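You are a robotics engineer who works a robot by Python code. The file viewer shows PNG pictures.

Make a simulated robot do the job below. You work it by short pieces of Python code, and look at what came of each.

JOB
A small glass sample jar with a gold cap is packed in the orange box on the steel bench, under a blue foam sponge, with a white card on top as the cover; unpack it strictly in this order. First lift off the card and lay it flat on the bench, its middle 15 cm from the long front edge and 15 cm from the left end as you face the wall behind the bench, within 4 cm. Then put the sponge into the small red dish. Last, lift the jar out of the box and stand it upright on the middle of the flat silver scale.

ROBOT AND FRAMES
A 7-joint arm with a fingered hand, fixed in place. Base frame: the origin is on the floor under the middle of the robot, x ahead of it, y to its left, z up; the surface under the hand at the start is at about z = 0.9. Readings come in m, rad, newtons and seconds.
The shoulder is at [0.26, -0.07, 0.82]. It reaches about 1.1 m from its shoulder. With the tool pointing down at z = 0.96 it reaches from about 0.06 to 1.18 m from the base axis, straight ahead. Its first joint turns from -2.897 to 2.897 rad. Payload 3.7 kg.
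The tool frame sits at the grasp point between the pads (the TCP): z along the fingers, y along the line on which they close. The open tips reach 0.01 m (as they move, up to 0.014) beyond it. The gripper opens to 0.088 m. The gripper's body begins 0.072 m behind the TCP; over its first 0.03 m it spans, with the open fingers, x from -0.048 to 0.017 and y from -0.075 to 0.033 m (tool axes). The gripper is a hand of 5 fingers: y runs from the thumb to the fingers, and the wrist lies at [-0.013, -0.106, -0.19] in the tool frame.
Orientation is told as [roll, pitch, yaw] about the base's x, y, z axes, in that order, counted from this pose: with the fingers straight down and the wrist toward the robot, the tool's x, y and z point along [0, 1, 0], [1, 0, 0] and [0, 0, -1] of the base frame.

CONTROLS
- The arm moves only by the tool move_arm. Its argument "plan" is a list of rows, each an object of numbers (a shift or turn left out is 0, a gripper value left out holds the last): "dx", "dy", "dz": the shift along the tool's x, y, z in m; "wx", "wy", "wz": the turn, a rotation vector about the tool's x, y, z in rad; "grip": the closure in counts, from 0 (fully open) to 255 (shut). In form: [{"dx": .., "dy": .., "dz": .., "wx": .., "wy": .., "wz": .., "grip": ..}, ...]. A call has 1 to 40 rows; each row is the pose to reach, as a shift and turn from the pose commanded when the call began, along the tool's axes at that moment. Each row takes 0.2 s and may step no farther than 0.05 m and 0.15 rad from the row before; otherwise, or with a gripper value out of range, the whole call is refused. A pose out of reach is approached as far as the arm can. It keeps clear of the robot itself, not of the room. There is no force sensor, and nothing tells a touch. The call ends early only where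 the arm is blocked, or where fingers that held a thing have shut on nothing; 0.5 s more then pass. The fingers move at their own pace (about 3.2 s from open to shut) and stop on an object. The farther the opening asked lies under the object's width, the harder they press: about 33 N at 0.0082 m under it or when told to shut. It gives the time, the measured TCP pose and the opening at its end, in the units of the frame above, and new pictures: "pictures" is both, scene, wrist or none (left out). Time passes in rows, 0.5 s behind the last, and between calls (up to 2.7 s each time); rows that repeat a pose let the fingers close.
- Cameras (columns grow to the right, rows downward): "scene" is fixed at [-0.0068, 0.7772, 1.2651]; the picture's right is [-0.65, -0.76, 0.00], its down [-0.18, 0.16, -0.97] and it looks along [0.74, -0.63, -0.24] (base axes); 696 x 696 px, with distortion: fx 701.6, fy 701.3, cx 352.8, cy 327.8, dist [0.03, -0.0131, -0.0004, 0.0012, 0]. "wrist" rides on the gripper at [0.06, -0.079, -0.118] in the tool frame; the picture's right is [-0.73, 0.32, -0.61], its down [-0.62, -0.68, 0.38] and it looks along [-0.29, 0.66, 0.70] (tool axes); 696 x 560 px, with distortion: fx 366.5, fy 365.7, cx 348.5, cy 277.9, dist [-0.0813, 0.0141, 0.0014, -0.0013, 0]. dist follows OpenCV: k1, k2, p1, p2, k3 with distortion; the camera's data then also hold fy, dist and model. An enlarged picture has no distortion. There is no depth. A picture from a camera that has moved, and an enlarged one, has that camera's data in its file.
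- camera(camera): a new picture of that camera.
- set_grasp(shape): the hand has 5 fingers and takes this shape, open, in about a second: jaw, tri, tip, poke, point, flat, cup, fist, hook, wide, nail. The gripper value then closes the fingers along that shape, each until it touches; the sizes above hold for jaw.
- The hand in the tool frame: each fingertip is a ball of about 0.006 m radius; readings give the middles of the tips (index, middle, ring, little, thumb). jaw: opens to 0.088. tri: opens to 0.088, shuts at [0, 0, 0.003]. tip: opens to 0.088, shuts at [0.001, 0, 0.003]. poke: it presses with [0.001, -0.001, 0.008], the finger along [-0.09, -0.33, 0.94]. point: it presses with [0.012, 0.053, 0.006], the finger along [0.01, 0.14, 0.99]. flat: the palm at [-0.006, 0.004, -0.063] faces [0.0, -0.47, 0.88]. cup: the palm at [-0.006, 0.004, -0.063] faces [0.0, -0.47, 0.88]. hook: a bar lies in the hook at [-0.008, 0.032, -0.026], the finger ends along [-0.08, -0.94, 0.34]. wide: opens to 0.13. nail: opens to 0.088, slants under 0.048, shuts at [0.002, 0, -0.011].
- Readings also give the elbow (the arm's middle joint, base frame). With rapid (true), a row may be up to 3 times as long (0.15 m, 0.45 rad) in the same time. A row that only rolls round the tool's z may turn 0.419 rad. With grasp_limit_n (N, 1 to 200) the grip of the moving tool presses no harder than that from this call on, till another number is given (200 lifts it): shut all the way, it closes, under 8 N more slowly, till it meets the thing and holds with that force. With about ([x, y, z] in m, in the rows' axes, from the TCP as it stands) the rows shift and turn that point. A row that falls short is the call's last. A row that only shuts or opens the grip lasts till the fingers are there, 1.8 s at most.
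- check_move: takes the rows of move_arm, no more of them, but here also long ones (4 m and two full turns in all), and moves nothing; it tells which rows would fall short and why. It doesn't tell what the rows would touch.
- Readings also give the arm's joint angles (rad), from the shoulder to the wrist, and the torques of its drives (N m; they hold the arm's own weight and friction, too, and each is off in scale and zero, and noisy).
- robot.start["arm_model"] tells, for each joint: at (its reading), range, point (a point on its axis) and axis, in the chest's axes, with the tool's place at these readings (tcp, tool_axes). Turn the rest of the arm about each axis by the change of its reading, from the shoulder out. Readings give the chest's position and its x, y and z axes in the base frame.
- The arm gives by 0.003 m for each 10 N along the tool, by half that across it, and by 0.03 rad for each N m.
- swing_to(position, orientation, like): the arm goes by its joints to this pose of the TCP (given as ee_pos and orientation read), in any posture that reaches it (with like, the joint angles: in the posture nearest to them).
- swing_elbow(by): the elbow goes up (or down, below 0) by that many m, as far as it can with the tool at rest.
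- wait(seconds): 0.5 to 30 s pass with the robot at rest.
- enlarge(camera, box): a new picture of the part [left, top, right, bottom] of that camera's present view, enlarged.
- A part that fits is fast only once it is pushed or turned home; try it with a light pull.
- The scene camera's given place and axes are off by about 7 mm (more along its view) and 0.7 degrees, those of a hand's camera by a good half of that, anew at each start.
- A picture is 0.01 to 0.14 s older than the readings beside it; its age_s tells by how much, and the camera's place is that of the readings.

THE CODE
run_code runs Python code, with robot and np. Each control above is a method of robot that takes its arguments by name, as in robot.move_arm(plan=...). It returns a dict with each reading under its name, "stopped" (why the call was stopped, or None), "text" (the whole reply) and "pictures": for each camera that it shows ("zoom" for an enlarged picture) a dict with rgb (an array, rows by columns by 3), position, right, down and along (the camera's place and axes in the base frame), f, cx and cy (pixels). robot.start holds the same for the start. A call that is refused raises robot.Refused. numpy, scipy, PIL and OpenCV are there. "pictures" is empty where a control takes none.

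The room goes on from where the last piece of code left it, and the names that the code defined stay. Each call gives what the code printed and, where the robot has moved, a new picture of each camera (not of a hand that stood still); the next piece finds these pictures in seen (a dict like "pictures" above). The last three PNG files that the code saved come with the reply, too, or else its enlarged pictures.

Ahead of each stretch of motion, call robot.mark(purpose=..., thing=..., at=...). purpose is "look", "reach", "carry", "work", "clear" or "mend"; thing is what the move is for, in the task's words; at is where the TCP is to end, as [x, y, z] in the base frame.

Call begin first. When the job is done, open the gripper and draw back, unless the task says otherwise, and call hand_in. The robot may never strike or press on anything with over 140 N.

Request:
begin()

```text
The code runs in /workdir/runs/start0.
t: 0.0
ee_pos: [0.5068, 0.3784, 1.1814]
orientation: [0.001, 0.001, 0.0]
grip_width: 0.0877
shape: jaw
fingertips: [[0.0051, 0.0493, 0.0016], [-0.0095, 0.0497, 0.0021], [-0.0232, 0.0494, 0.0002], [-0.0358, 0.0486, -0.016], [0.0, -0.0494, 0.0013]]
joint angles: [-1.246, 0.019, 0.012, 1.443, -0.613, 1.473, 1.255]
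joint torques: [0.32, -13.13, 0.12, -10.81, -0.64, -0.24, 0.01]
elbow: [0.2775, -0.0251, 1.2874]
chest position: [0.26, 0.0003, 0.8203]
chest axes: [[1.0, 0.0, -0.0008], [0.0, 1.0, -0.0002], [0.0008, 0.0002, 1.0]]
at 0 s; pictures: scene, wrist
```

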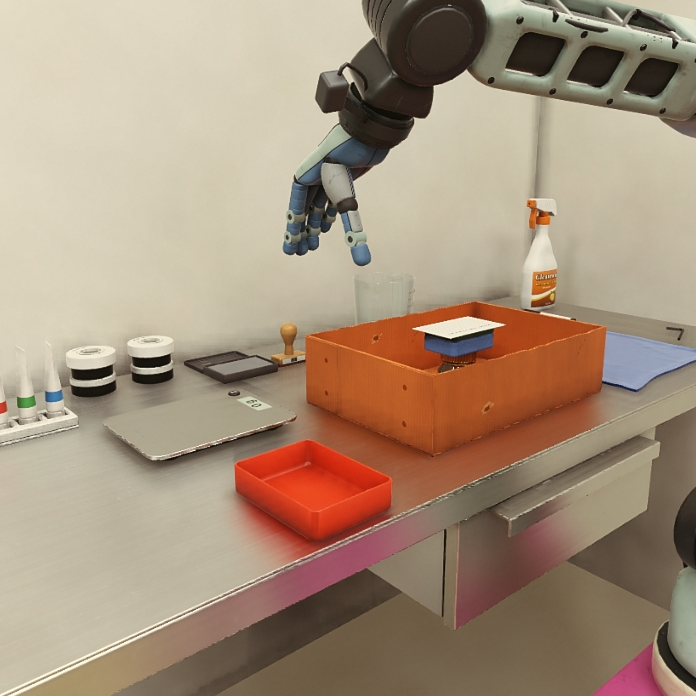

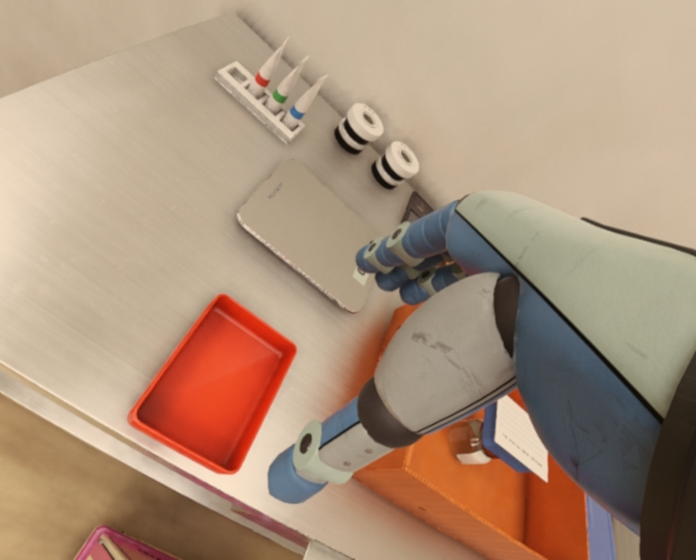

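```python
import cv2, json
from PIL import Image
s=robot.start
print(s.keys())
for k,p in s['pictures'].items():
    print(k,{a:b for a,b in p.items() if a!='rgb'})
print(s['arm_model'])
z1=robot.enlarge(camera='scene',box=[400,290,520,410])
print({a:b for a,b in z1['pictures']['zoom'].items() if a!='rgb'})
z2=robot.enlarge(camera='wrist',box=[430,370,570,500])
print({a:b for a,b in z2['pictures']['zoom'].items() if a!='rgb'})
print(z2['text'])
```

```text
dict_keys(['stopped', 'text', 't', 'ee_pos', 'orientation', 'grip_width', 'shape', 'fingertips', 'joint angles', 'joint torques', 'elbow', 'chest position', 'chest axes', 'pictures', 'arm_model'])
scene {'position': array([-0.0068,  0.7772,  1.2651]), 'right': array([-0.6502, -0.7598,  0.    ]), 'down': array([-0.1838,  0.1573, -0.9703]), 'along': array([ 0.7372, -0.6308, -0.242 ]), 'f': 701.6, 'cx': 352.8, 'cy': 327.8, 'fy': 701.3, 'dist': array([ 0.03  , -0.0131, -0.0004,  0.0012,  0.    ]), 'model': 'radial', 'age_s': 0.018}
wrist {'position': array([0.4274, 0.4371, 1.3007]), 'right': array([ 0.3245, -0.7248,  0.6077]), 'down': array([-0.6813, -0.6249, -0.3814]), 'along': array([ 0.6562, -0.2903, -0.6965]), 'f': 366.5, 'cx': 348.5, 'cy': 277.9, 'fy': 365.7, 'dist': array([-0.0813,  0.0141,  0.0014, -0.0013,  0.    ]), 'model': 'radial', 'age_s': 0.026}
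{'at': [-1.24617, 0.01833, 0.01274, 1.44391, -0.61348, 1.47358, 1.25542], 'range': [[-2.86234, 2.86234], [-1.46608, 2.05949], [-2.56563, 2.56563], [0.03491, 2.56563], [-2.86234, 2.86234], [-2.00713, 2.00713], [-3.00197, 3.00197]], 'point': [[-0.0005, -0.0702, -0.1595], [-0.0007, -0.0702, 0.0005], [0.0001, -0.0678, 0.1404], [0.0145, -0.0224, 0.4661], [0.0535, 0.0985, 0.5221], [0.1392, 0.3646, 0.5527], [0.1814, 0.3647, 0.4968]], 'axis': [[0.0008, 0.0002, -1.0], [-0.9478, 0.3189, -0.0007], [0.0051, 0.0172, 0.9998], [-0.9518, 0.3068, -0.0005], [0.3049, 0.9461, 0.1088], [-0.7588, 0.3104, -0.5726], [0.6024, 0.0003, -0.7982]], 'slides': [False, False, False, False, False, False, False], 'tcp': [0.2453, 0.3773, 0.363], 'tool_axes': [[0.0, 1.0, 0.0003], [1.0, 0.0, 0.0008], [0.0008, 0.0003, -1.0]]}
{'position': array([-0.0068,  0.7772,  1.2651]), 'right': array([-0.6502, -0.7598,  0.    ]), 'down': array([-0.1838,  0.1573, -0.9703]), 'along': array([ 0.7372, -0.6308, -0.242 ]), 'f': 4069.6, 'cx': -272.5, 'cy': 218.9, 'age_s': 0.018}
{'position': array([0.4274, 0.4371, 1.3007]), 'right': array([ 0.3245, -0.7248,  0.6077]), 'down': array([-0.6813, -0.6249, -0.3814]), 'along': array([ 0.6562, -0.2903, -0.6965]), 'f': 1443.3, 'cx': -277.9, 'cy': -366.5, 'age_s': 0.026}
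3.94 times; it has an f, cx and cy of its own
at 0 s; pictures: 002_zoom.png, 003_zoom.png
```

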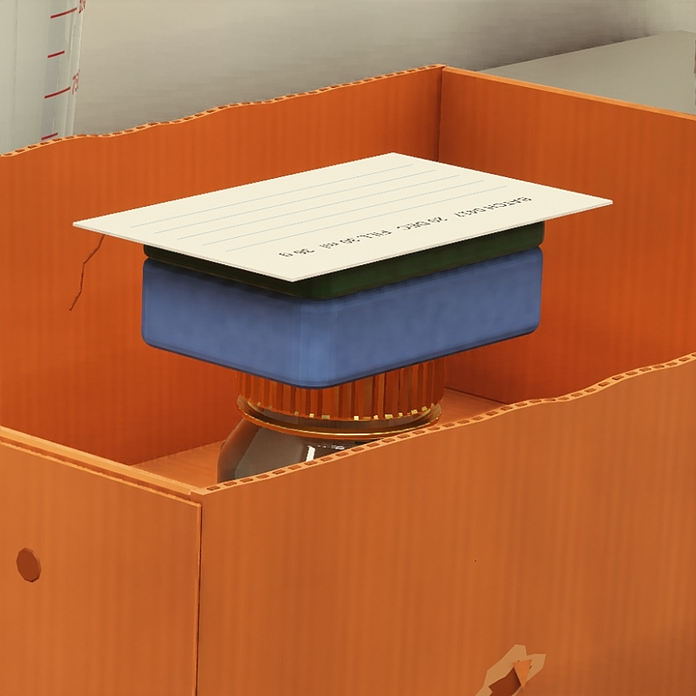

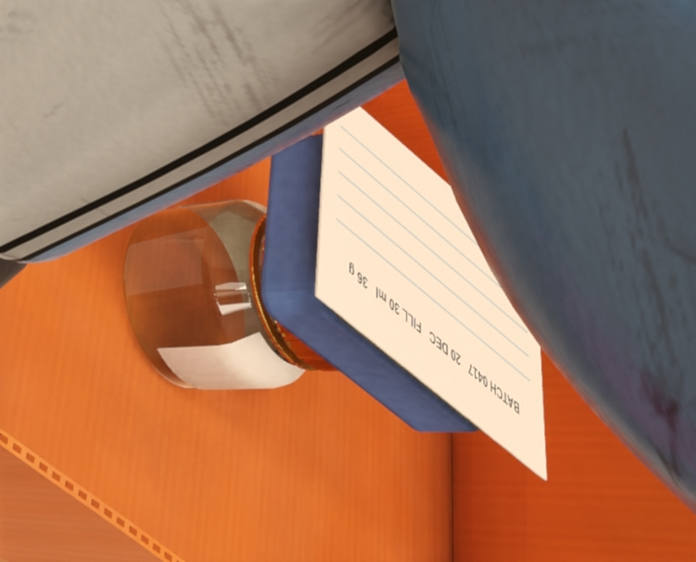

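```python
def ray(p,u,v):
    fx=p['f']; fy=p.get('fy',fx)
    if 'dist' in p:
        K=np.array([[fx,0,p['cx']],[0,fy,p['cy']],[0,0,1]])
        x,y=cv2.undistortPointsIter(np.array([[[u,v]]],float),K,np.array(p['dist']),None,None,(3,100,1e-9))[0,0]
    else:
        x=(u-p['cx'])/fx; y=(v-p['cy'])/fy
    d=x*np.array(p['right'])+y*np.array(p['down'])+np.array(p['along'])
    return np.array(p['position'],float), d/np.linalg.norm(d)
def onz(p,u,v,z):
    o,d=ray(p,u,v); return o+d*(z-o[2])/d[2]
def tri(*obs):
    A=np.zeros((3,3));b=np.zeros(3);R=[]
    for p,u,v in obs:
        o,d=ray(p,u,v);M=np.eye(3)-np.outer(d,d);A+=M;b+=M@o;R.append((o,M))
    X=np.linalg.solve(A,b)
    return X,[round(float(np.linalg.norm(M@(X-o))),4) for o,M in R]
def proj(p,X):
    X=np.atleast_2d(np.array(X,float))
    Rm=np.array([p['right'],p['down'],p['along']]);c=(X-p['position'])@Rm.T
    fx=p['f']; fy=p.get('fy',fx)
    K=np.array([[fx,0,p['cx']],[0,fy,p['cy']],[0,0,1]])
    return cv2.projectPoints(c,np.zeros(3),np.zeros(3),K,np.array(p.get('dist',np.zeros(5)),float))[0][:,0]
np.set_printoptions(precision=4,suppress=True)
Z1=z1['pictures']['zoom'];Z2=z2['pictures']['zoom']
S0=s['pictures']['scene'];W0=s['pictures']['wrist']
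print('card near',tri((Z1,292,281),(Z2,316,295)))
print('card right',tri((Z1,612,202),(Z2,547,480)))
for nm,a,b in [('box near',(434,376),(406,469)),('dish',(308,440),(296,348)),('dish2',(235,463),(221,295)),('dish3',(315,513),(130,420)),('dish4',(391,479),(233,472))]:
    print(nm,tri((S0,*a),(W0,*b)))
Z3=robot.enlarge(camera='scene',box=[90,330,330,570])['pictures']['zoom']
Z4=robot.enlarge(camera='wrist',box=[200,130,420,330])['pictures']['zoom']
Z5=robot.enlarge(camera='wrist',box=[0,0,340,280])['pictures']['zoom']
```

```text
card near (array([0.6585, 0.0169, 1.0005]), [0.0019, 0.0019])
card right (array([ 0.6578, -0.1147,  1.0019]), [0.0038, 0.0038])
box near (array([0.5587, 0.1583, 0.9966]), [0.0019, 0.0019])
dish (array([0.6359, 0.3015, 0.9252]), [0.0018, 0.0018])
dish2 (array([0.6293, 0.409 , 0.9302]), [0.0026, 0.0026])
dish3 (array([0.4817, 0.4081, 0.9295]), [0.0008, 0.0008])
dish4 (array([0.4874, 0.3024, 0.9289]), [0.001, 0.001])
at 0 s; pictures: 004_zoom.png, 005_zoom.png, 006_zoom.png
```

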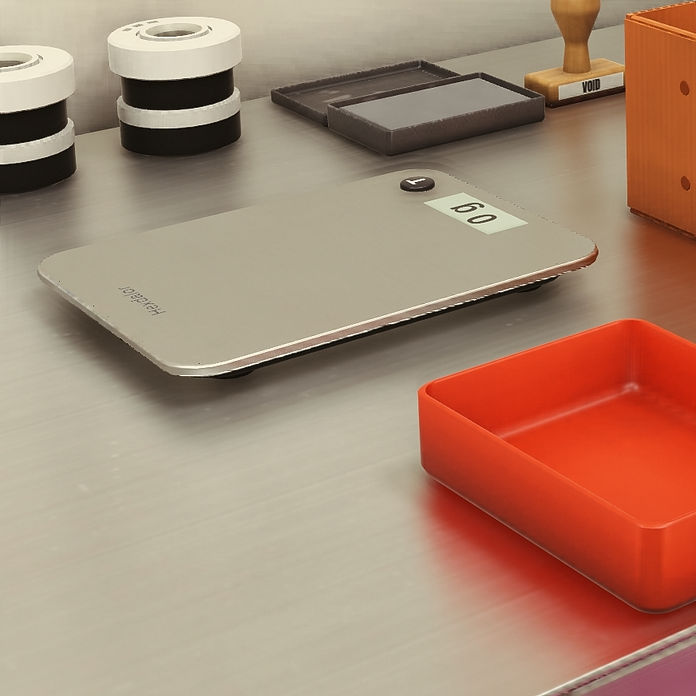

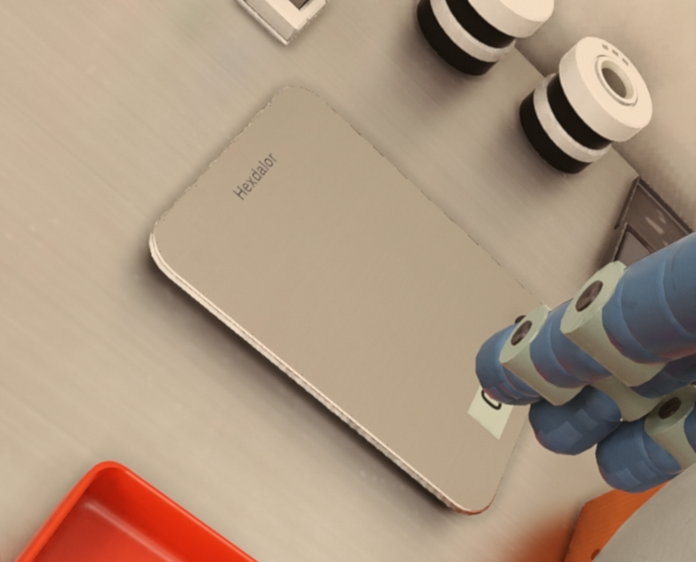

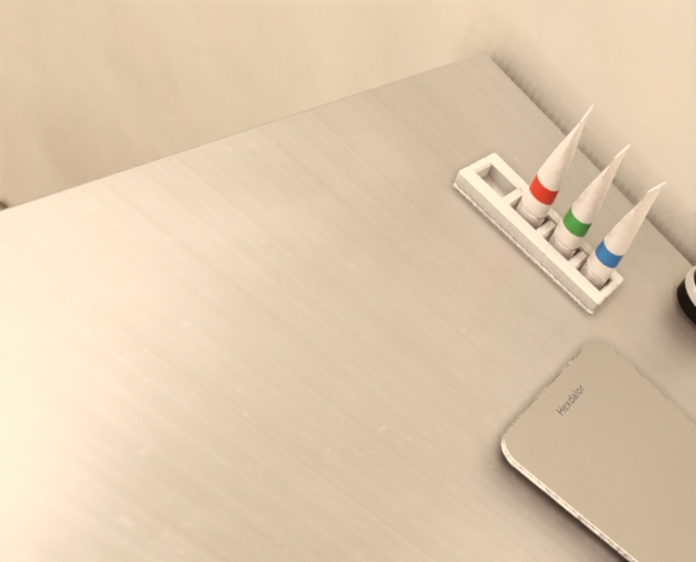

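```python
for z in (0.89,0.9):
    print('z',z)
    print('left end',[onz(Z5,*a,z) for a in [(8,208),(250,129),(487,55)]])
    print('back',[onz(Z5,*a,z) for a in [(560,125),(690,262)]])
    print('front wrist',[onz(W0,*a,z) for a in [(0,360),(150,449),(300,531)]])
    print('front scene',[onz(S0,*a,z) for a in [(5,694),(330,548),(696,381)]])
    print('box bottom',[onz(S0,*a,z) for a in [(307,402),(433,455),(601,391)]])
for z in (0.995,1.0,1.005):
    print('card',[onz(Z1,*a,z) for a in [(292,281),(612,202),(393,153),(73,224)]])
    print('card w',[onz(Z2,*a,z) for a in [(316,295),(547,480),(323,128),(360,108)]])
    print('box top',[onz(S0,*a,z) for a in [(306,335),(434,376),(606,326),(476,301)]])
print('Hexdalor',tri((Z3,163,314),(Z4,239,196)),tri((Z3,123,287),(Z4,275,156)))
print('disp',tri((Z3,487,234),(Z4,468,413)),tri((Z3,528,223),(Z4,499,439)))
Z6=robot.enlarge(camera='scene',box=[290,220,620,550])['pictures']['zoom']
Z7=robot.enlarge(camera='wrist',box=[0,280,348,560])['pictures']['zoom']
Z8=robot.enlarge(camera='wrist',box=[330,300,650,560])['pictures']['zoom']
```

```text
z 0.89
left end [array([0.672 , 0.7293, 0.89  ]), array([0.8435, 0.7293, 0.89  ]), array([1.1554, 0.7262, 0.89  ])]
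back [array([1.1633, 0.6351, 0.89  ]), array([1.1596, 0.4409, 0.89  ])]
front wrist [array([0.4747, 0.5244, 0.89  ]), array([0.4754, 0.3746, 0.89  ]), array([0.4752, 0.1876, 0.89  ])]
front scene [array([0.4782, 0.6883, 0.89  ]), array([0.4747, 0.3946, 0.89  ]), array([ 0.4787, -0.3983,  0.89  ])]
box bottom [array([0.8206, 0.1628, 0.89  ]), array([0.5586, 0.1585, 0.89  ]), array([ 0.5538, -0.2305,  0.89  ])]
z 0.9
left end [array([0.666 , 0.7222, 0.9   ]), array([0.8334, 0.7222, 0.9   ]), array([1.1377, 0.7191, 0.9   ])]
back [array([1.1454, 0.6303, 0.9   ]), array([1.1417, 0.4408, 0.9   ])]
front wrist [array([0.4736, 0.5223, 0.9   ]), array([0.4743, 0.3761, 0.9   ]), array([0.4741, 0.1937, 0.9   ])]
front scene [array([0.4653, 0.6907, 0.9   ]), array([0.4619, 0.4048, 0.9   ]), array([ 0.4657, -0.3669,  0.9   ])]
box bottom [array([0.7985, 0.1791, 0.9   ]), array([0.5436, 0.175 , 0.9   ]), array([ 0.5388, -0.2037,  0.9   ])]
card [array([0.6708, 0.0054, 0.995 ]), array([ 0.6704, -0.1269,  0.995 ]), array([ 0.7498, -0.1271,  0.995 ]), array([0.7503, 0.0053, 0.995 ])]
card w [array([0.6624, 0.0066, 0.995 ]), array([ 0.6633, -0.1344,  0.995 ]), array([0.7244, 0.0079, 0.995 ]), array([ 0.7454, -0.0138,  0.995 ])]
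box top [array([0.8279, 0.1571, 0.995 ]), array([0.5615, 0.1578, 0.995 ]), array([ 0.5616, -0.2421,  0.995 ]), array([ 0.8236, -0.2374,  0.995 ])]
card [array([0.6582, 0.0197, 1.    ]), array([ 0.6579, -0.1102,  1.    ]), array([ 0.7358, -0.1103,  1.    ]), array([0.7363, 0.0195, 1.    ])]
card w [array([0.6585, 0.0136, 1.    ]), array([ 0.6594, -0.1251,  1.    ]), array([0.7196, 0.0149, 1.    ]), array([ 0.7402, -0.0064,  1.    ])]
box top [array([0.8125, 0.1685, 1.    ]), array([0.551 , 0.1692, 1.    ]), array([ 0.5511, -0.2232,  1.    ]), array([ 0.8082, -0.2186,  1.    ])]
card [array([0.6457, 0.034 , 1.005 ]), array([ 0.6453, -0.0935,  1.005 ]), array([ 0.7218, -0.0936,  1.005 ]), array([0.7223, 0.0338, 1.005 ])]
card w [array([0.6547, 0.0206, 1.005 ]), array([ 0.6556, -0.1158,  1.005 ]), array([0.7147, 0.0219, 1.005 ]), array([0.735, 0.001, 1.005])]
box top [array([0.797, 0.18 , 1.005]), array([0.5405, 0.1807, 1.005 ]), array([ 0.5406, -0.2043,  1.005 ]), array([ 0.7929, -0.1998,  1.005 ])]
Hexdalor (array([0.8058, 0.4359, 0.9126]), [0.0053, 0.0053]) (array([0.8474, 0.4358, 0.9124]), [0.0049, 0.0049])
disp (array([0.8045, 0.2657, 0.9066]), [0.003, 0.003]) (array([0.8059, 0.2406, 0.9058]), [0.0031, 0.0031])
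at 0 s; pictures: 007_zoom.png, 008_zoom.png, 009_zoom.png
```

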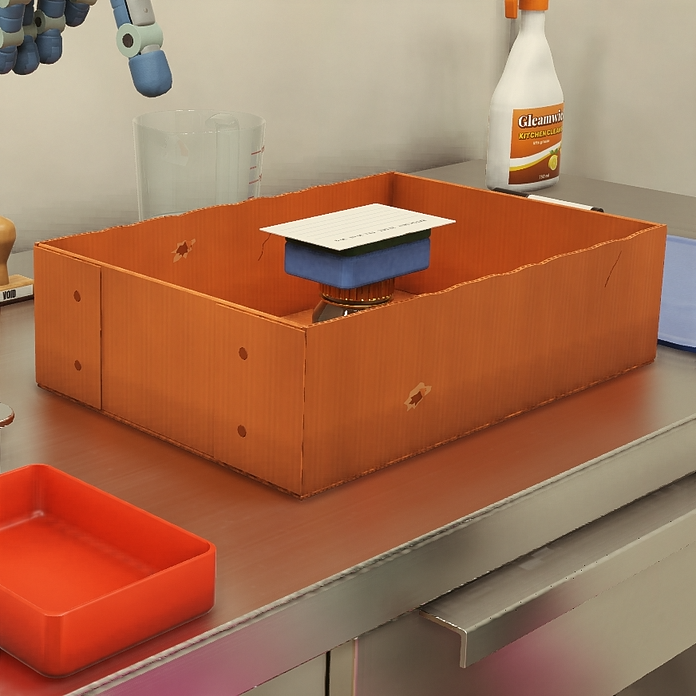

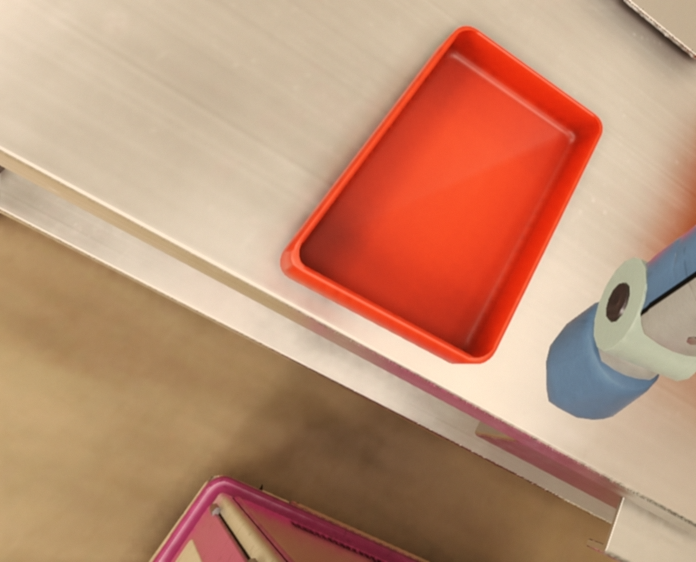

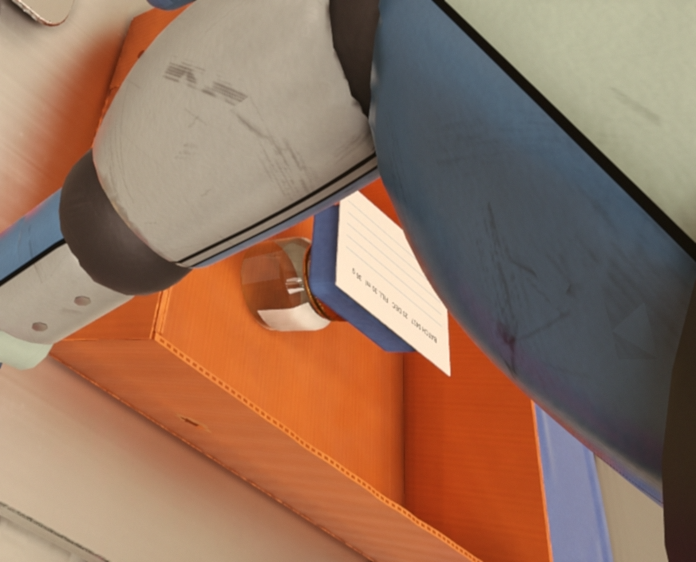

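```python
from scipy.spatial.transform import Rotation as Rot
R0=np.array([[0,1,0],[1,0,0],[0,0,-1]],float).T
def Rtool(o): return Rot.from_euler('xyz',o).as_matrix()@R0
def tips(r): return np.array(r['ee_pos'])+np.array(r['fingertips'])@Rtool(r['orientation']).T
def draw(p,pts,name,rad=None,lines=None):
    im=np.ascontiguousarray(p['rgb'].copy())
    for X in np.atleast_2d(pts):
        u,v=proj(p,X)[0]
        rr=3 if rad is None else int(rad*p['f']/((X-p['position'])@p['along']))
        cv2.circle(im,(int(round(u)),int(round(v))),rr,(255,0,0),1,cv2.LINE_AA)
    for L in (lines or []):
        cv2.polylines(im,[np.round(proj(p,L)).astype(np.int32)],True,(0,255,0),1,cv2.LINE_AA)
    Image.fromarray(im).save(name)
Z9=robot.enlarge(camera='scene',box=[270,170,386,286])['pictures']['zoom']
draw(Z9,tips(s),'a.png',0.006)
Z10=robot.enlarge(camera='wrist',box=[200,210,570,510])['pictures']['zoom']
draw(Z10,tips(s),'b.png',0.006)
Z11=robot.enlarge(camera='scene',box=[225,400,405,580])['pictures']['zoom']
Image.fromarray(Z11['rgb']).save('c.png')
```

```text
at 0 s; pictures: a.png, b.png, c.png
```

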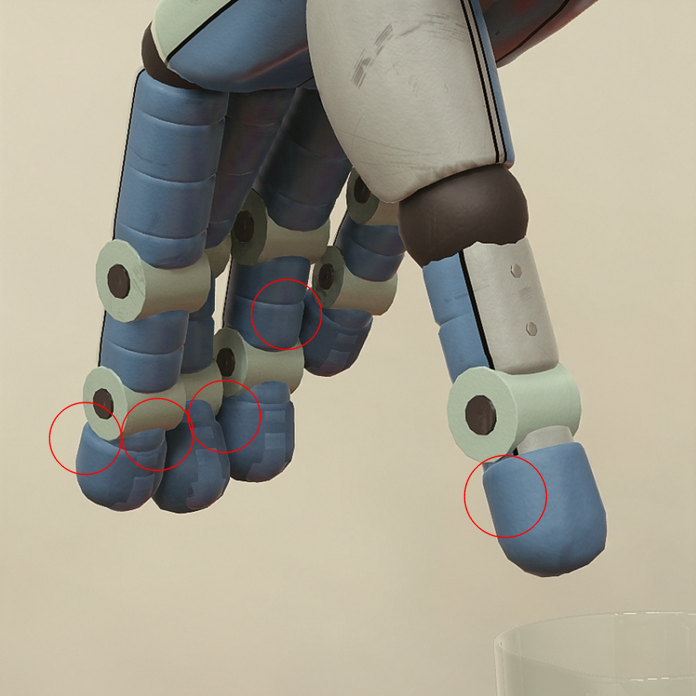

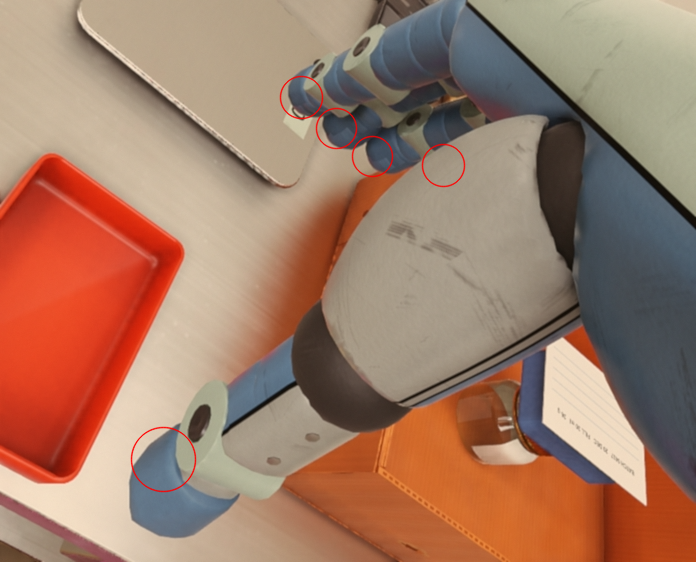

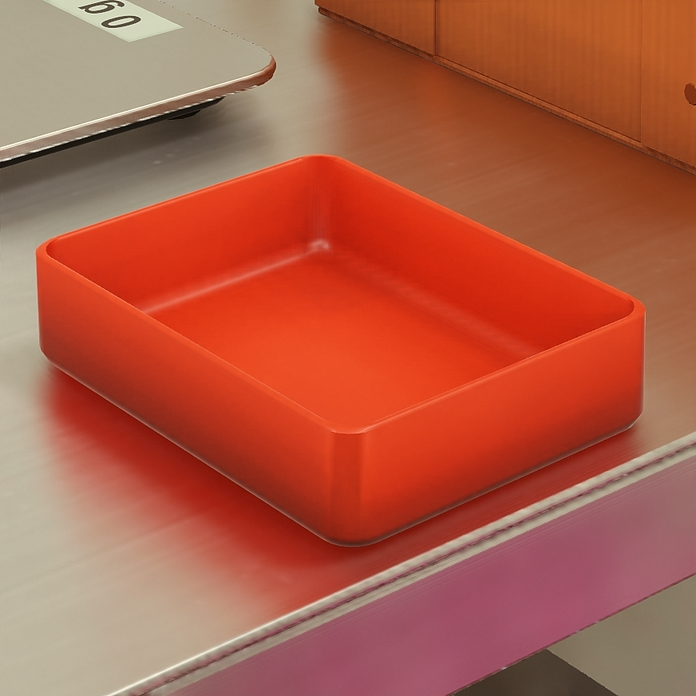

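```python
cmdP=np.array(s['ee_pos'],float); cmdR=Rtool([0,0,0]); cmdG=0
from scipy.interpolate import CubicSpline
def mkpath(P0,pts,blend=0.04):
    P=[np.array(P0,float)]+[np.array(p,float) for p in pts]
    out=[P[0]]
    for i in range(1,len(P)-1):
        a,b,c=P[i-1],P[i],P[i+1]
        l1=np.linalg.norm(b-a);l2=np.linalg.norm(c-b)
        r1=min(blend,l1*0.5);r2=min(blend,l2*0.5)
        p0=b+(a-b)/l1*r1;p2=b+(c-b)/l2*r2
        for t in np.linspace(0,1,20): out.append((1-t)**2*p0+2*t*(1-t)*b+t*t*p2)
    out.append(P[-1]); return np.array(out)
def plan(pts,ori=None,grip=None,vmax=0.04,acc=0.01,blend=0.04,rot_span=(0,1),grip_span=(0,1),nmin=1):
    path=mkpath(cmdP,pts,blend)
    sL=np.r_[0,np.cumsum(np.linalg.norm(np.diff(path,axis=0),axis=1))];L=sL[-1]
    R1=cmdR if ori is None else Rtool(ori)
    rv=Rot.from_matrix(cmdR.T@R1).as_rotvec()
    n=nmin
    while True:
        v=np.array([min(vmax,acc*(i+0.6),acc*(n-i-0.4)) for i in range(n)])
        f=np.cumsum(v)/v.sum()
        fr=np.clip((f-rot_span[0])/(rot_span[1]-rot_span[0]),0,1)
        if v.sum()>=L and np.max(np.diff(np.r_[0,fr]))*np.linalg.norm(rv)<0.14: break
        n+=1
    rows=[]
    for k in range(n):
        p=np.array([np.interp(f[k]*L,sL,path[:,j]) for j in range(3)])
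        d=cmdR.T@(p-cmdP); w=rv*fr[k]
        row=dict(dx=float(d[0]),dy=float(d[1]),dz=float(d[2]),wx=float(w[0]),wy=float(w[1]),wz=float(w[2]))
        if grip is not None:
            g=np.clip((f[k]-grip_span[0])/(grip_span[1]-grip_span[0]),0,1)
            row['grip']=int(round(cmdG+(grip-cmdG)*g))
        rows.append(row)
    return rows,path[-1],R1
hist=[]
def go(pts,ori=None,grip=None,pictures='both',limit=None,**kw):
    global cmdP,cmdR,cmdG
    rows,P1,R1=plan(pts,ori,grip,**kw)
    a={} if limit is None else dict(grasp_limit_n=limit)
    r=robot.move_arm(plan=rows,pictures=pictures,**a)
    if r['stopped']:
        print('STOPPED',r['stopped']); cmdP=np.array(r['ee_pos']);cmdR=Rtool(r['orientation'])
    else: cmdP=P1;cmdR=R1
    if grip is not None: cmdG=grip
    hist.append(r);print(len(rows),'rows; cmd',cmdP);print(r['text']);return r
tgt=[0.697,-0.037,1.07]
rows,_,_=plan([[0.69,-0.02,1.12],tgt],grip=50)
print(robot.check_move(plan=rows)['text'])
robot.mark(purpose='reach',thing='white card',at=tgt)
r=robot.set_grasp(shape='wide');print(r['text'])
r1=go([[0.69,-0.02,1.12],tgt],grip=50)
```

```text
every row is in reach
fingertips at the last pose, as now bent (base frame): [[0.745, -0.033, 1.069], [0.746, -0.047, 1.068], [0.746, -0.061, 1.071], [0.744, -0.074, 1.087], [0.646, -0.038, 1.07]]
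t: 0.9
ee_pos: [0.5063, 0.3786, 1.1816]
orientation: [0.001, 0.002, 0.0]
grip_width: 0.1197
shape: wide
fingertips: [[0.005, 0.0691, -0.009], [-0.0082, 0.0702, -0.0098], [-0.022, 0.0689, -0.0117], [-0.038, 0.064, -0.031], [-0.0023, -0.0702, -0.0116]]
joint angles: [-1.246, 0.019, 0.014, 1.443, -0.613, 1.475, 1.255]
joint torques: [0.31, -12.96, -0.11, -10.74, -0.64, -0.23, 0.01]
elbow: [0.2775, -0.0251, 1.2874]
chest position: [0.26, 0.0003, 0.8203]
chest axes: [[1.0, 0.0, -0.0008], [0.0, 1.0, -0.0002], [0.0008, 0.0002, 1.0]]
17 rows; cmd [ 0.697 -0.037  1.07 ]
t: 5.7
ee_pos: [0.6966, -0.0381, 1.0706]
orientation: [0.001, 0.002, 0.0]
grip_width: 0.1048
shape: wide
fingertips: [[0.0054, 0.0572, -0.0031], [-0.0094, 0.0574, -0.0023], [-0.0226, 0.0596, -0.0055], [-0.0371, 0.056, -0.022], [0.0001, -0.0584, -0.0032]]
joint angles: [-1.035, -0.391, -0.675, 1.986, -0.564, 0.894, 0.55]
joint torques: [0.58, 1.68, 3.45, -10.76, -0.34, -0.6, 0.04]
elbow: [0.2083, -0.211, 1.2647]
joints allow a turn about the tool's z of: [2.443, -2.618]
chest position: [0.2605, 0.0001, 0.8194]
chest axes: [[1.0, 0.0, -0.0008], [0.0, 1.0, 0.0005], [0.0008, -0.0005, 1.0]]
at 6 s; pictures: scene, wrist
```

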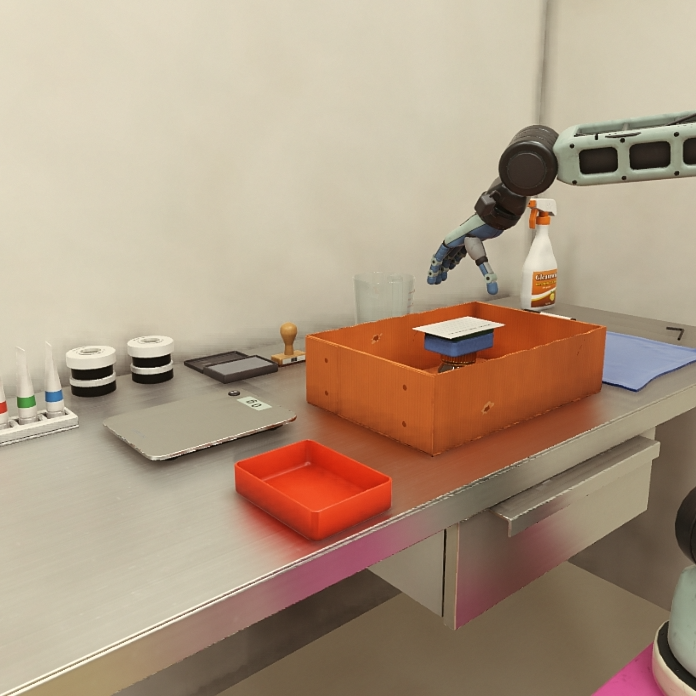

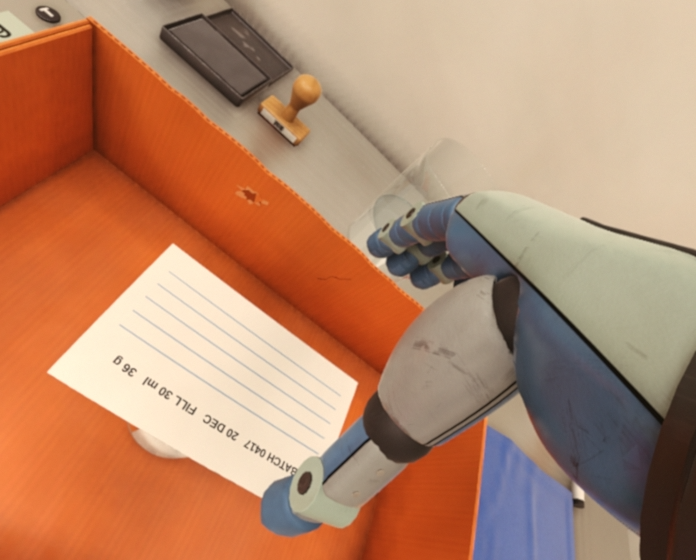

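```python
W1=r1['pictures']['wrist'];S1=r1['pictures']['scene']
Z12=robot.enlarge(camera='scene',box=[400,240,520,360])['pictures']['zoom']
draw(Z12,tips(r1),'a.png',0.006)
Z13=robot.enlarge(camera='wrist',box=[30,220,390,510])['pictures']['zoom']
Image.fromarray(Z13['rgb']).save('b.png')
Z14=robot.enlarge(camera='wrist',box=[0,0,330,265])['pictures']['zoom']
Image.fromarray(Z14['rgb']).save('c.png')
```

```text
at 6 s; pictures: a.png, b.png, c.png
```

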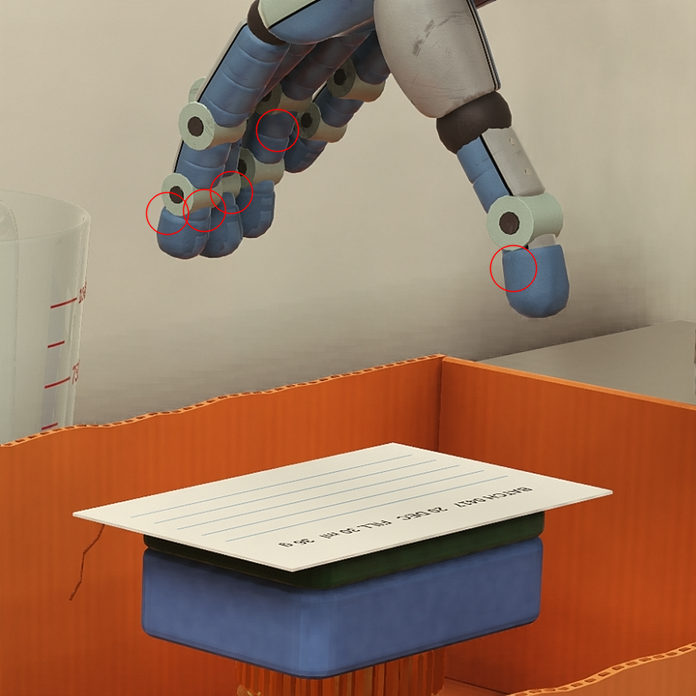

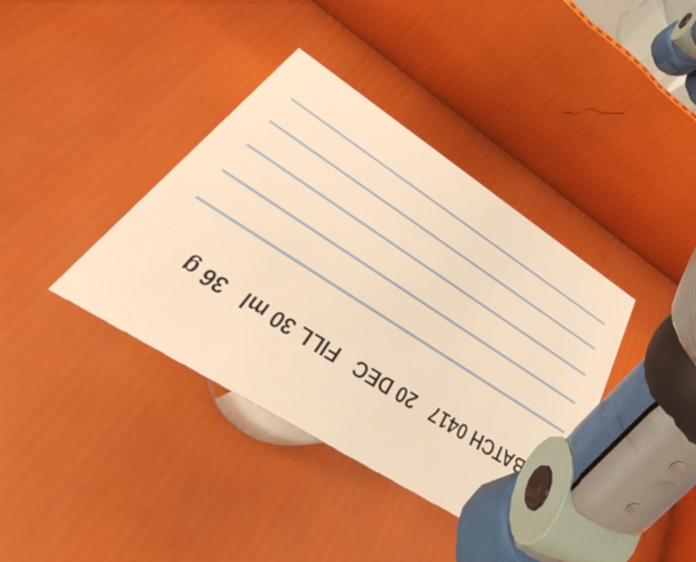

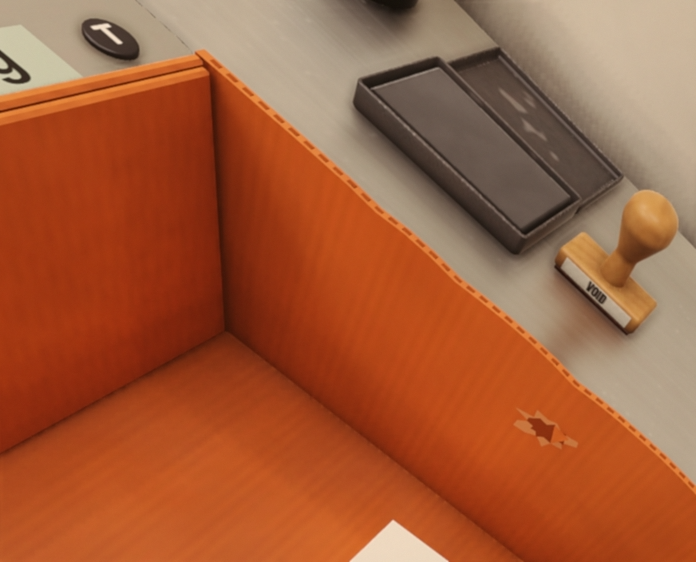

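```python
from scipy.optimize import least_squares
def isscene(p): return np.linalg.norm(np.array(p['position'])-S0['position'])<1e-3
def corr(p,x=None):
    x=CAL if x is None else x
    c=x[:6] if isscene(p) else x[6:12]
    Rm=np.array([p['right'],p['down'],p['along']]).T
    q=dict(p); q['position']=p['position']+Rm@c[:3]
    Rn=Rm@Rot.from_rotvec(c[3:]).as_matrix()
    q['right'],q['down'],q['along']=Rn.T
    return q
OBS={'c0':[(Z1,292,280),(Z2,316,295),(Z13,49,289)],
'c1':[(Z1,612,201),(Z2,547,480)],
'c2':[(Z1,393,153),(Z13,635,300)],
'c3':[(Z1,73,223),(Z13,299,48)],
'l0':[(Z1,226,251),(Z2,337,219),(Z13,196,197)],
'l4':[(Z1,140,225),(Z2,342,127),(Z13,292,99)],
'T':[(Z3,417,182),(Z14,110,36)],
'boxFL':[(Z6,35,243),(Z14,200,51)],
'boxNL':[(Z6,305,327),(Z8,154,339)],
'pad0':[(Z3,391,155),(Z14,354,104)],
'pad1':[(Z3,544,121),(Z14,518,254)],
'H':[(Z3,163,314),(Z4,239,196)],
'd0':[(Z3,487,234),(Z4,468,413)],
'd1':[(Z3,528,223),(Z4,499,439)],
'hole':[(Z6,184,249),(Z14,543,429)],
}
del OBS['l4']
T0=tips(s);T1=tips(r1)
FIX=[(Z9,T0[0],119,473),(Z9,T0[1],190,476),(Z9,T0[2],257,447),(Z9,T0[3],334,343),(Z9,T0[4],550,530),
(Z12,T1[0],181,237),(Z12,T1[1],218,236),(Z12,T1[2],251,217),(Z12,T1[4],535,291),
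(Z10,T0[0],308,98),(Z10,T0[1],343,127),(Z10,T0[2],387,152),(Z10,T0[4],172,485)]
def bundle():
    names=list(OBS); X0=np.array([tri(*OBS[n])[0] for n in names])
    def res(x):
        P=dict(zip(names,x[12:].reshape(-1,3)));r=[]
        r+=list(x[:12]/np.array([.005,.005,.008,.008,.008,.008,.003,.003,.004,.005,.005,.005]))
        for n in names:
            for p,u,v in OBS[n]:
                sg=max(2,p['f']*(0.0005 if isscene(p) else 0.002))
                r+=list((proj(corr(p,x),P[n])[0]-[u,v])/sg)
        for p,X,u,v in FIX:
            sg=p['f']*0.0013/np.linalg.norm(X-p['position'])
            r+=list((proj(corr(p,x),X)[0]-[u,v])/sg)
        for a in ['c1','c2','c3','l0']: r.append((P[a][2]-P['c0'][2])/0.0005)
        r.append((P['pad0'][2]-P['pad1'][2])/0.0005)
        return np.array(r)
    o=least_squares(res,np.r_[np.zeros(12),X0.ravel()],loss='soft_l1',x_scale=0.01)
    print('cost',o.cost,'cal',o.x[:12]);P=dict(zip(names,o.x[12:].reshape(-1,3)))
    for n in names: print(n,P[n],[np.round(proj(corr(p,o.x),P[n])[0]-[u,v],1) for p,u,v in OBS[n]])
    print([np.round(proj(corr(p,o.x),X)[0]-[u,v],1) for p,X,u,v in FIX])
    return o.x[:12],P
CAL,PT=bundle()
print(np.mean([PT['c%d'%i] for i in range(4)],0))
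```

```text
cost 12.102720106110395 cal [-0.0057 -0.0027  0.0013  0.0041 -0.0003  0.001  -0.0013  0.0009  0.0058
  0.0006 -0.0059  0.0007]
c0 [0.6442 0.0453 1.0148] [array([-0.2, -0.9]), array([ 0.7, -0.2]), array([-0.2,  0.2])]
c1 [ 0.6445 -0.0814  1.0147] [array([-0.1, -0.5]), array([-0.4,  0.4])]
c2 [ 0.7195 -0.0804  1.0148] [array([-1.4,  0.1]), array([0.3, 1.5])]
c3 [0.7197 0.0455 1.0149] [array([-0.4,  0.3]), array([0. , 0.5])]
l0 [0.6732 0.0377 1.0149] [array([-0.4,  0.5]), array([-0.4, -0.2]), array([0.2, 0.5])]
T [0.8741 0.2656 0.9221] [array([0.4, 0.6]), array([ 0.2, -0.5])]
boxFL [0.8101 0.1766 1.0083] [array([0.6, 1. ]), array([ 0.2, -0.4])]
boxNL [0.5506 0.1778 1.0102] [array([ 1.3, -0.5]), array([-0.6, -0.8])]
pad0 [0.9721 0.2246 0.9033] [array([-0.4,  0.7]), array([0.1, 0.4])]
pad1 [0.9736 0.1185 0.9032] [array([-0.1, -2.1]), array([-0.5,  0.2])]
H [0.797  0.4403 0.9217] [array([-0.7, -0.4]), array([0., 1.])]
d0 [0.7884 0.2785 0.9213] [array([0.8, 0.2]), array([-0.2, -0.9])]
d1 [0.7885 0.2551 0.9213] [array([0.2, 0. ]), array([-0. , -0.2])]
hole [0.8087 0.0368 0.9815] [array([-0.5, -0.4]), array([-0.1,  0.3])]
[array([ 1.4, -1.5]), array([ 1.5, -9.1]), array([1.7, 1.9]), array([-13.9,   3.5]), array([-5.3,  1.5]), array([8.3, 1.5]), array([ 7.5, -0.8]), array([1.2, 0.6]), array([2.3, 3.4]), array([ 2.4, -5.4]), array([ 3.4, -1.5]), array([-3.1,  1.5]), array([ -2.8, -14.1])]
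[ 0.682  -0.0177  1.0148]
at 6 s; pictures: none, as the robot has not moved
```

```python
tgt=[0.6822,-0.0145,1.0145]
robot.mark(purpose='reach',thing='white card',at=tgt)
r2=go([[0.6822,-0.0145,1.045],tgt],grip=78,blend=0.02,acc=0.006,vmax=0.02)
card=np.array([PT['c%d'%i] for i in range(4)])
Z15=robot.enlarge(camera='scene',box=[400,270,520,390])['pictures']['zoom']
draw(corr(Z15),tips(r2),'a.png',0.006,[card])
Z16=robot.enlarge(camera='wrist',box=[100,160,560,530])['pictures']['zoom']
draw(corr(Z16),tips(r2),'b.png',0.006,[card])
print(tips(r2))
```

```text
7 rows; cmd [ 0.6822 -0.0145  1.0145]
t: 7.3
ee_pos: [0.6834, -0.015, 1.015]
orientation: [0.001, 0.002, 0.0]
grip_width: 0.0906
shape: wide
fingertips: [[0.0048, 0.0506, 0.0022], [-0.0087, 0.0507, 0.0028], [-0.0231, 0.0507, -0.0012], [-0.0374, 0.0508, -0.0163], [0.0002, -0.0512, 0.001]]
joint angles: [-0.998, -0.379, -0.623, 2.133, -0.62, 0.777, 0.668]
joint torques: [0.51, 0.6, 3.02, -11.26, -0.25, -0.49, 0.06]
elbow: [0.2032, -0.2024, 1.2713]
joints allow a turn about the tool's z of: [2.967, -2.967]
chest position: [0.2605, 0.0001, 0.8194]
chest axes: [[1.0, 0.0, -0.0008], [0.0, 1.0, 0.0005], [0.0008, -0.0005, 1.0]]
[[ 0.734  -0.0102  1.0127]
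 [ 0.7341 -0.0237  1.0121]
 [ 0.7341 -0.0381  1.0161]
 [ 0.7342 -0.0524  1.0312]
 [ 0.6322 -0.0148  1.0141]]
at 7 s; pictures: scene, wrist, a.png, b.png
```

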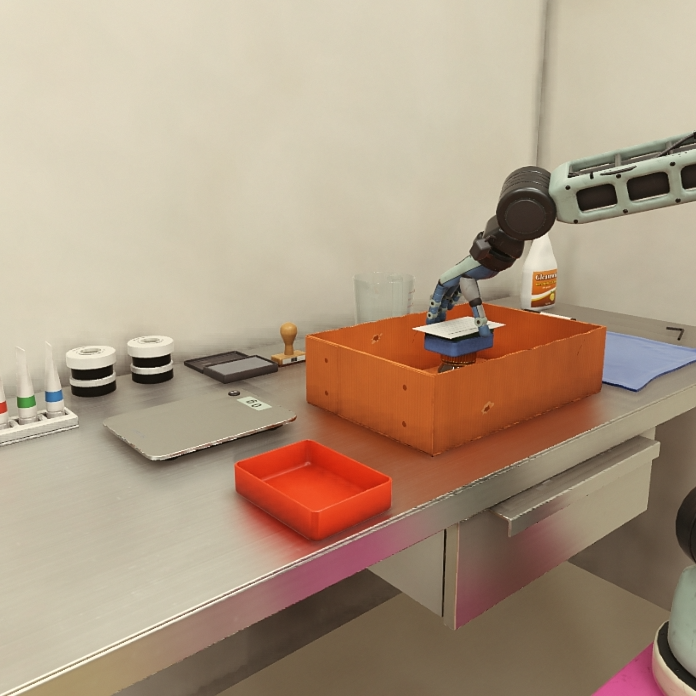

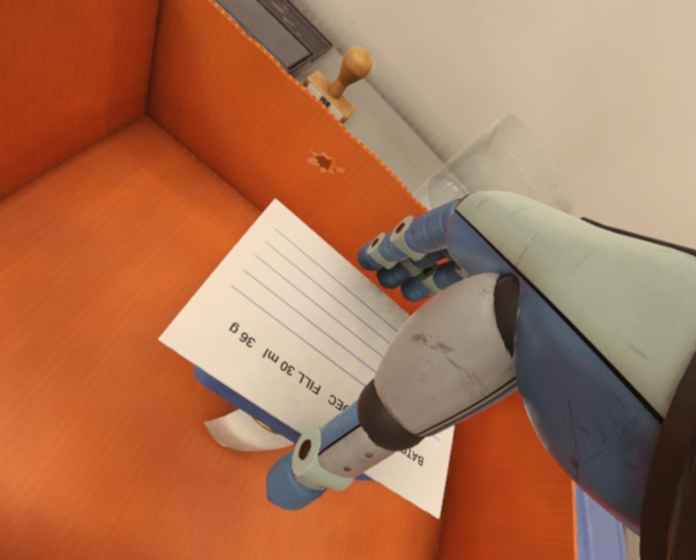

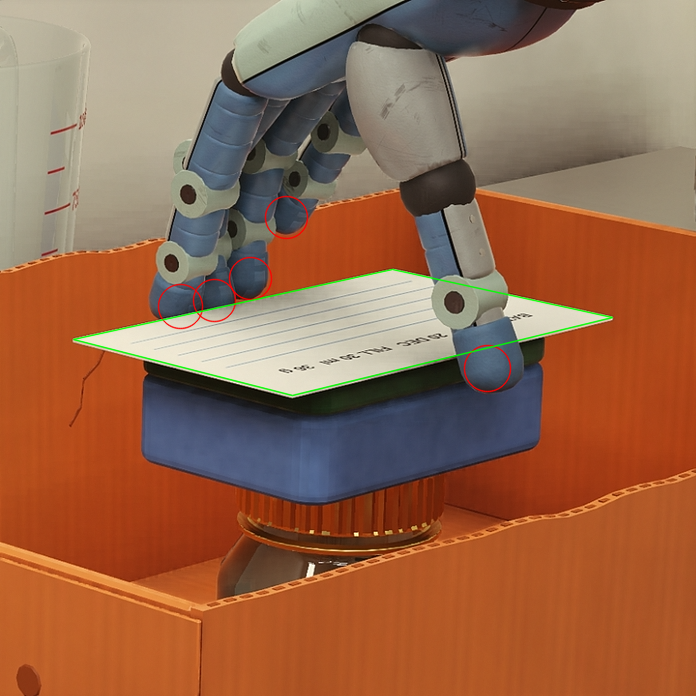

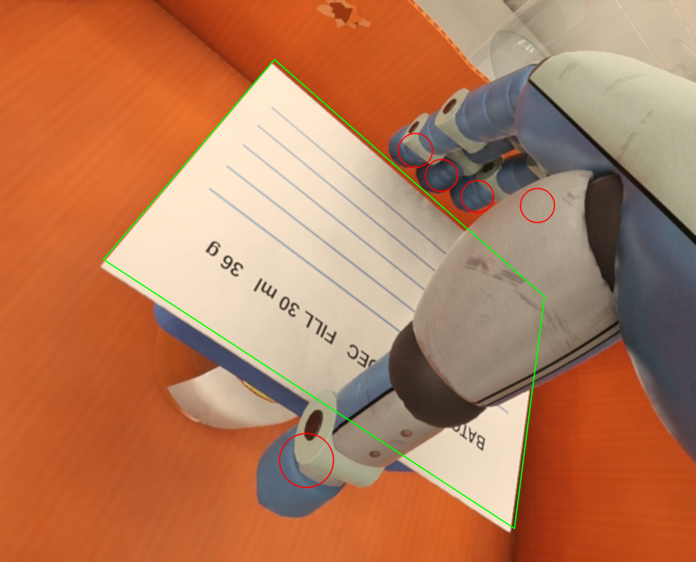

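```python
OBS['c0'].append((Z16,100,265));OBS['c1'].append((Z16,511,532));OBS['c3'].append((Z16,272,62));OBS['l0'].append((Z16,209,188));OBS['hole'].append((Z16,341,12))
FIX=[f for f in FIX if not (f[0] is Z10 and f[2]==172)]
T2=tips(r2)
FIX+=[(Z15,T2[4],488,366),(Z15,T2[2],249,277),(Z15,T2[0],175,298),(Z16,T2[0],408,150),(Z16,T2[1],435,176),(Z16,T2[2],470,194)]
CAL,PT=bundle()
print(np.mean([PT['c%d'%i] for i in range(4)],0))
```

```text
cost 18.09016879727271 cal [-0.0054 -0.0035 -0.0001  0.0027 -0.0001 -0.002   0.0007  0.0003  0.0056
 -0.0035 -0.011  -0.0027]
c0 [0.644  0.0444 1.0144] [array([ 0.1, -0.6]), array([-0.1,  0.2]), array([-0. ,  1.7]), array([ 0. , -2.3])]
c1 [ 0.6444 -0.0831  1.0144] [array([ 0.9, -0.3]), array([0. , 1.8]), array([-0.5, -1.4])]
c2 [ 0.7201 -0.082   1.0144] [array([-1.6, -0.2]), array([0.2, 2. ])]
c3 [0.7198 0.0446 1.0144] [array([-0.7, -0.1]), array([-0.1,  2. ]), array([ 0.1, -0.8])]
l0 [0.6731 0.0367 1.0145] [array([-0.2,  0.5]), array([-0.5, -0. ]), array([0.2, 2.2]), array([ 0. , -1.8])]
T [0.8733 0.2657 0.9211] [array([0.2, 0.3]), array([ 0.1, -0.2])]
boxFL [0.8101 0.1765 1.0079] [array([0.2, 0.2]), array([ 0.1, -0.1])]
boxNL [0.5506 0.176  1.0097] [array([ 2. , -0.6]), array([-0.8, -1.1])]
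pad0 [0.9712 0.2246 0.9019] [array([-0.4,  0.6]), array([0.1, 0.5])]
pad1 [0.973  0.1183 0.9018] [array([-0.1, -2.1]), array([-0.5,  0.3])]
H [0.7961 0.4402 0.9203] [array([-0.3, -0.1]), array([0. , 0.3])]
d0 [0.7874 0.2783 0.9203] [array([1.2, 0.2]), array([-0.2, -1.4])]
d1 [0.7874 0.2549 0.9204] [array([0.5, 0.1]), array([-0.1, -0.6])]
hole [0.809 0.036 0.98 ] [array([-0.8,  0.4]), array([-0.7,  2. ]), array([ 1.3, -2. ])]
[array([ 1. , -2.7]), array([  1. , -10.2]), array([1.1, 0.9]), array([-14.2,   2.9]), array([-6.9,  2.1]), array([6.7, 0.5]), array([ 5.9, -1.7]), array([-0.3, -0.3]), array([-0. ,  3.7]), array([-1.5, -5.5]), array([-0.4, -1.6]), array([-6.9,  1.6]), array([-4. ,  1.4]), array([-1.4,  0.1]), array([2.6, 6.2]), array([4.4, 0.1]), array([ 3.1, -1.1]), array([3.5, 1.7])]
[ 0.6821 -0.019   1.0144]
at 7 s; pictures: none, as the robot has not moved
```

```python
def grip(g,limit=None,n=1,pictures='both'):
    global cmdG
    a={} if limit is None else dict(grasp_limit_n=limit)
    r=robot.move_arm(plan=[{'grip':g}]*n,pictures=pictures,**a);cmdG=g;hist.append(r);print(r['text']);return r
r3=grip(122,limit=5)
Z17=robot.enlarge(camera='scene',box=[400,270,520,390])['pictures']['zoom']
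card=np.array([PT['c%d'%i] for i in range(4)])
draw(corr(Z17),tips(r3),'a.png',0.006,[card])
Z18=robot.enlarge(camera='wrist',box=[100,160,560,530])['pictures']['zoom']
draw(corr(Z18),tips(r3),'b.png',0.006,[card])
print(tips(r3))
```

```text
t: 8.6
ee_pos: [0.6833, -0.015, 1.0152]
orientation: [0.001, 0.002, 0.0]
grip_width: 0.0741
shape: wide
fingertips: [[0.005, 0.042, 0.0026], [-0.009, 0.0418, 0.0028], [-0.0243, 0.0417, -0.0006], [-0.036, 0.0385, -0.0113], [0.001, -0.0425, 0.0033]]
joint angles: [-0.998, -0.38, -0.623, 2.133, -0.62, 0.777, 0.668]
joint torques: [0.34, 0.58, 2.99, -11.08, -0.28, -0.51, 0.0]
elbow: [0.2032, -0.2024, 1.2713]
joints allow a turn about the tool's z of: [2.967, -2.967]
chest position: [0.2605, 0.0001, 0.8194]
chest axes: [[1.0, 0.0, -0.0008], [0.0, 1.0, 0.0005], [0.0008, -0.0005, 1.0]]
[[ 0.7253 -0.01    1.0125]
 [ 0.7251 -0.024   1.0123]
 [ 0.725  -0.0393  1.0157]
 [ 0.7218 -0.051   1.0264]
 [ 0.6408 -0.014   1.012 ]]
at 9 s; pictures: scene, wrist, a.png, b.png
```

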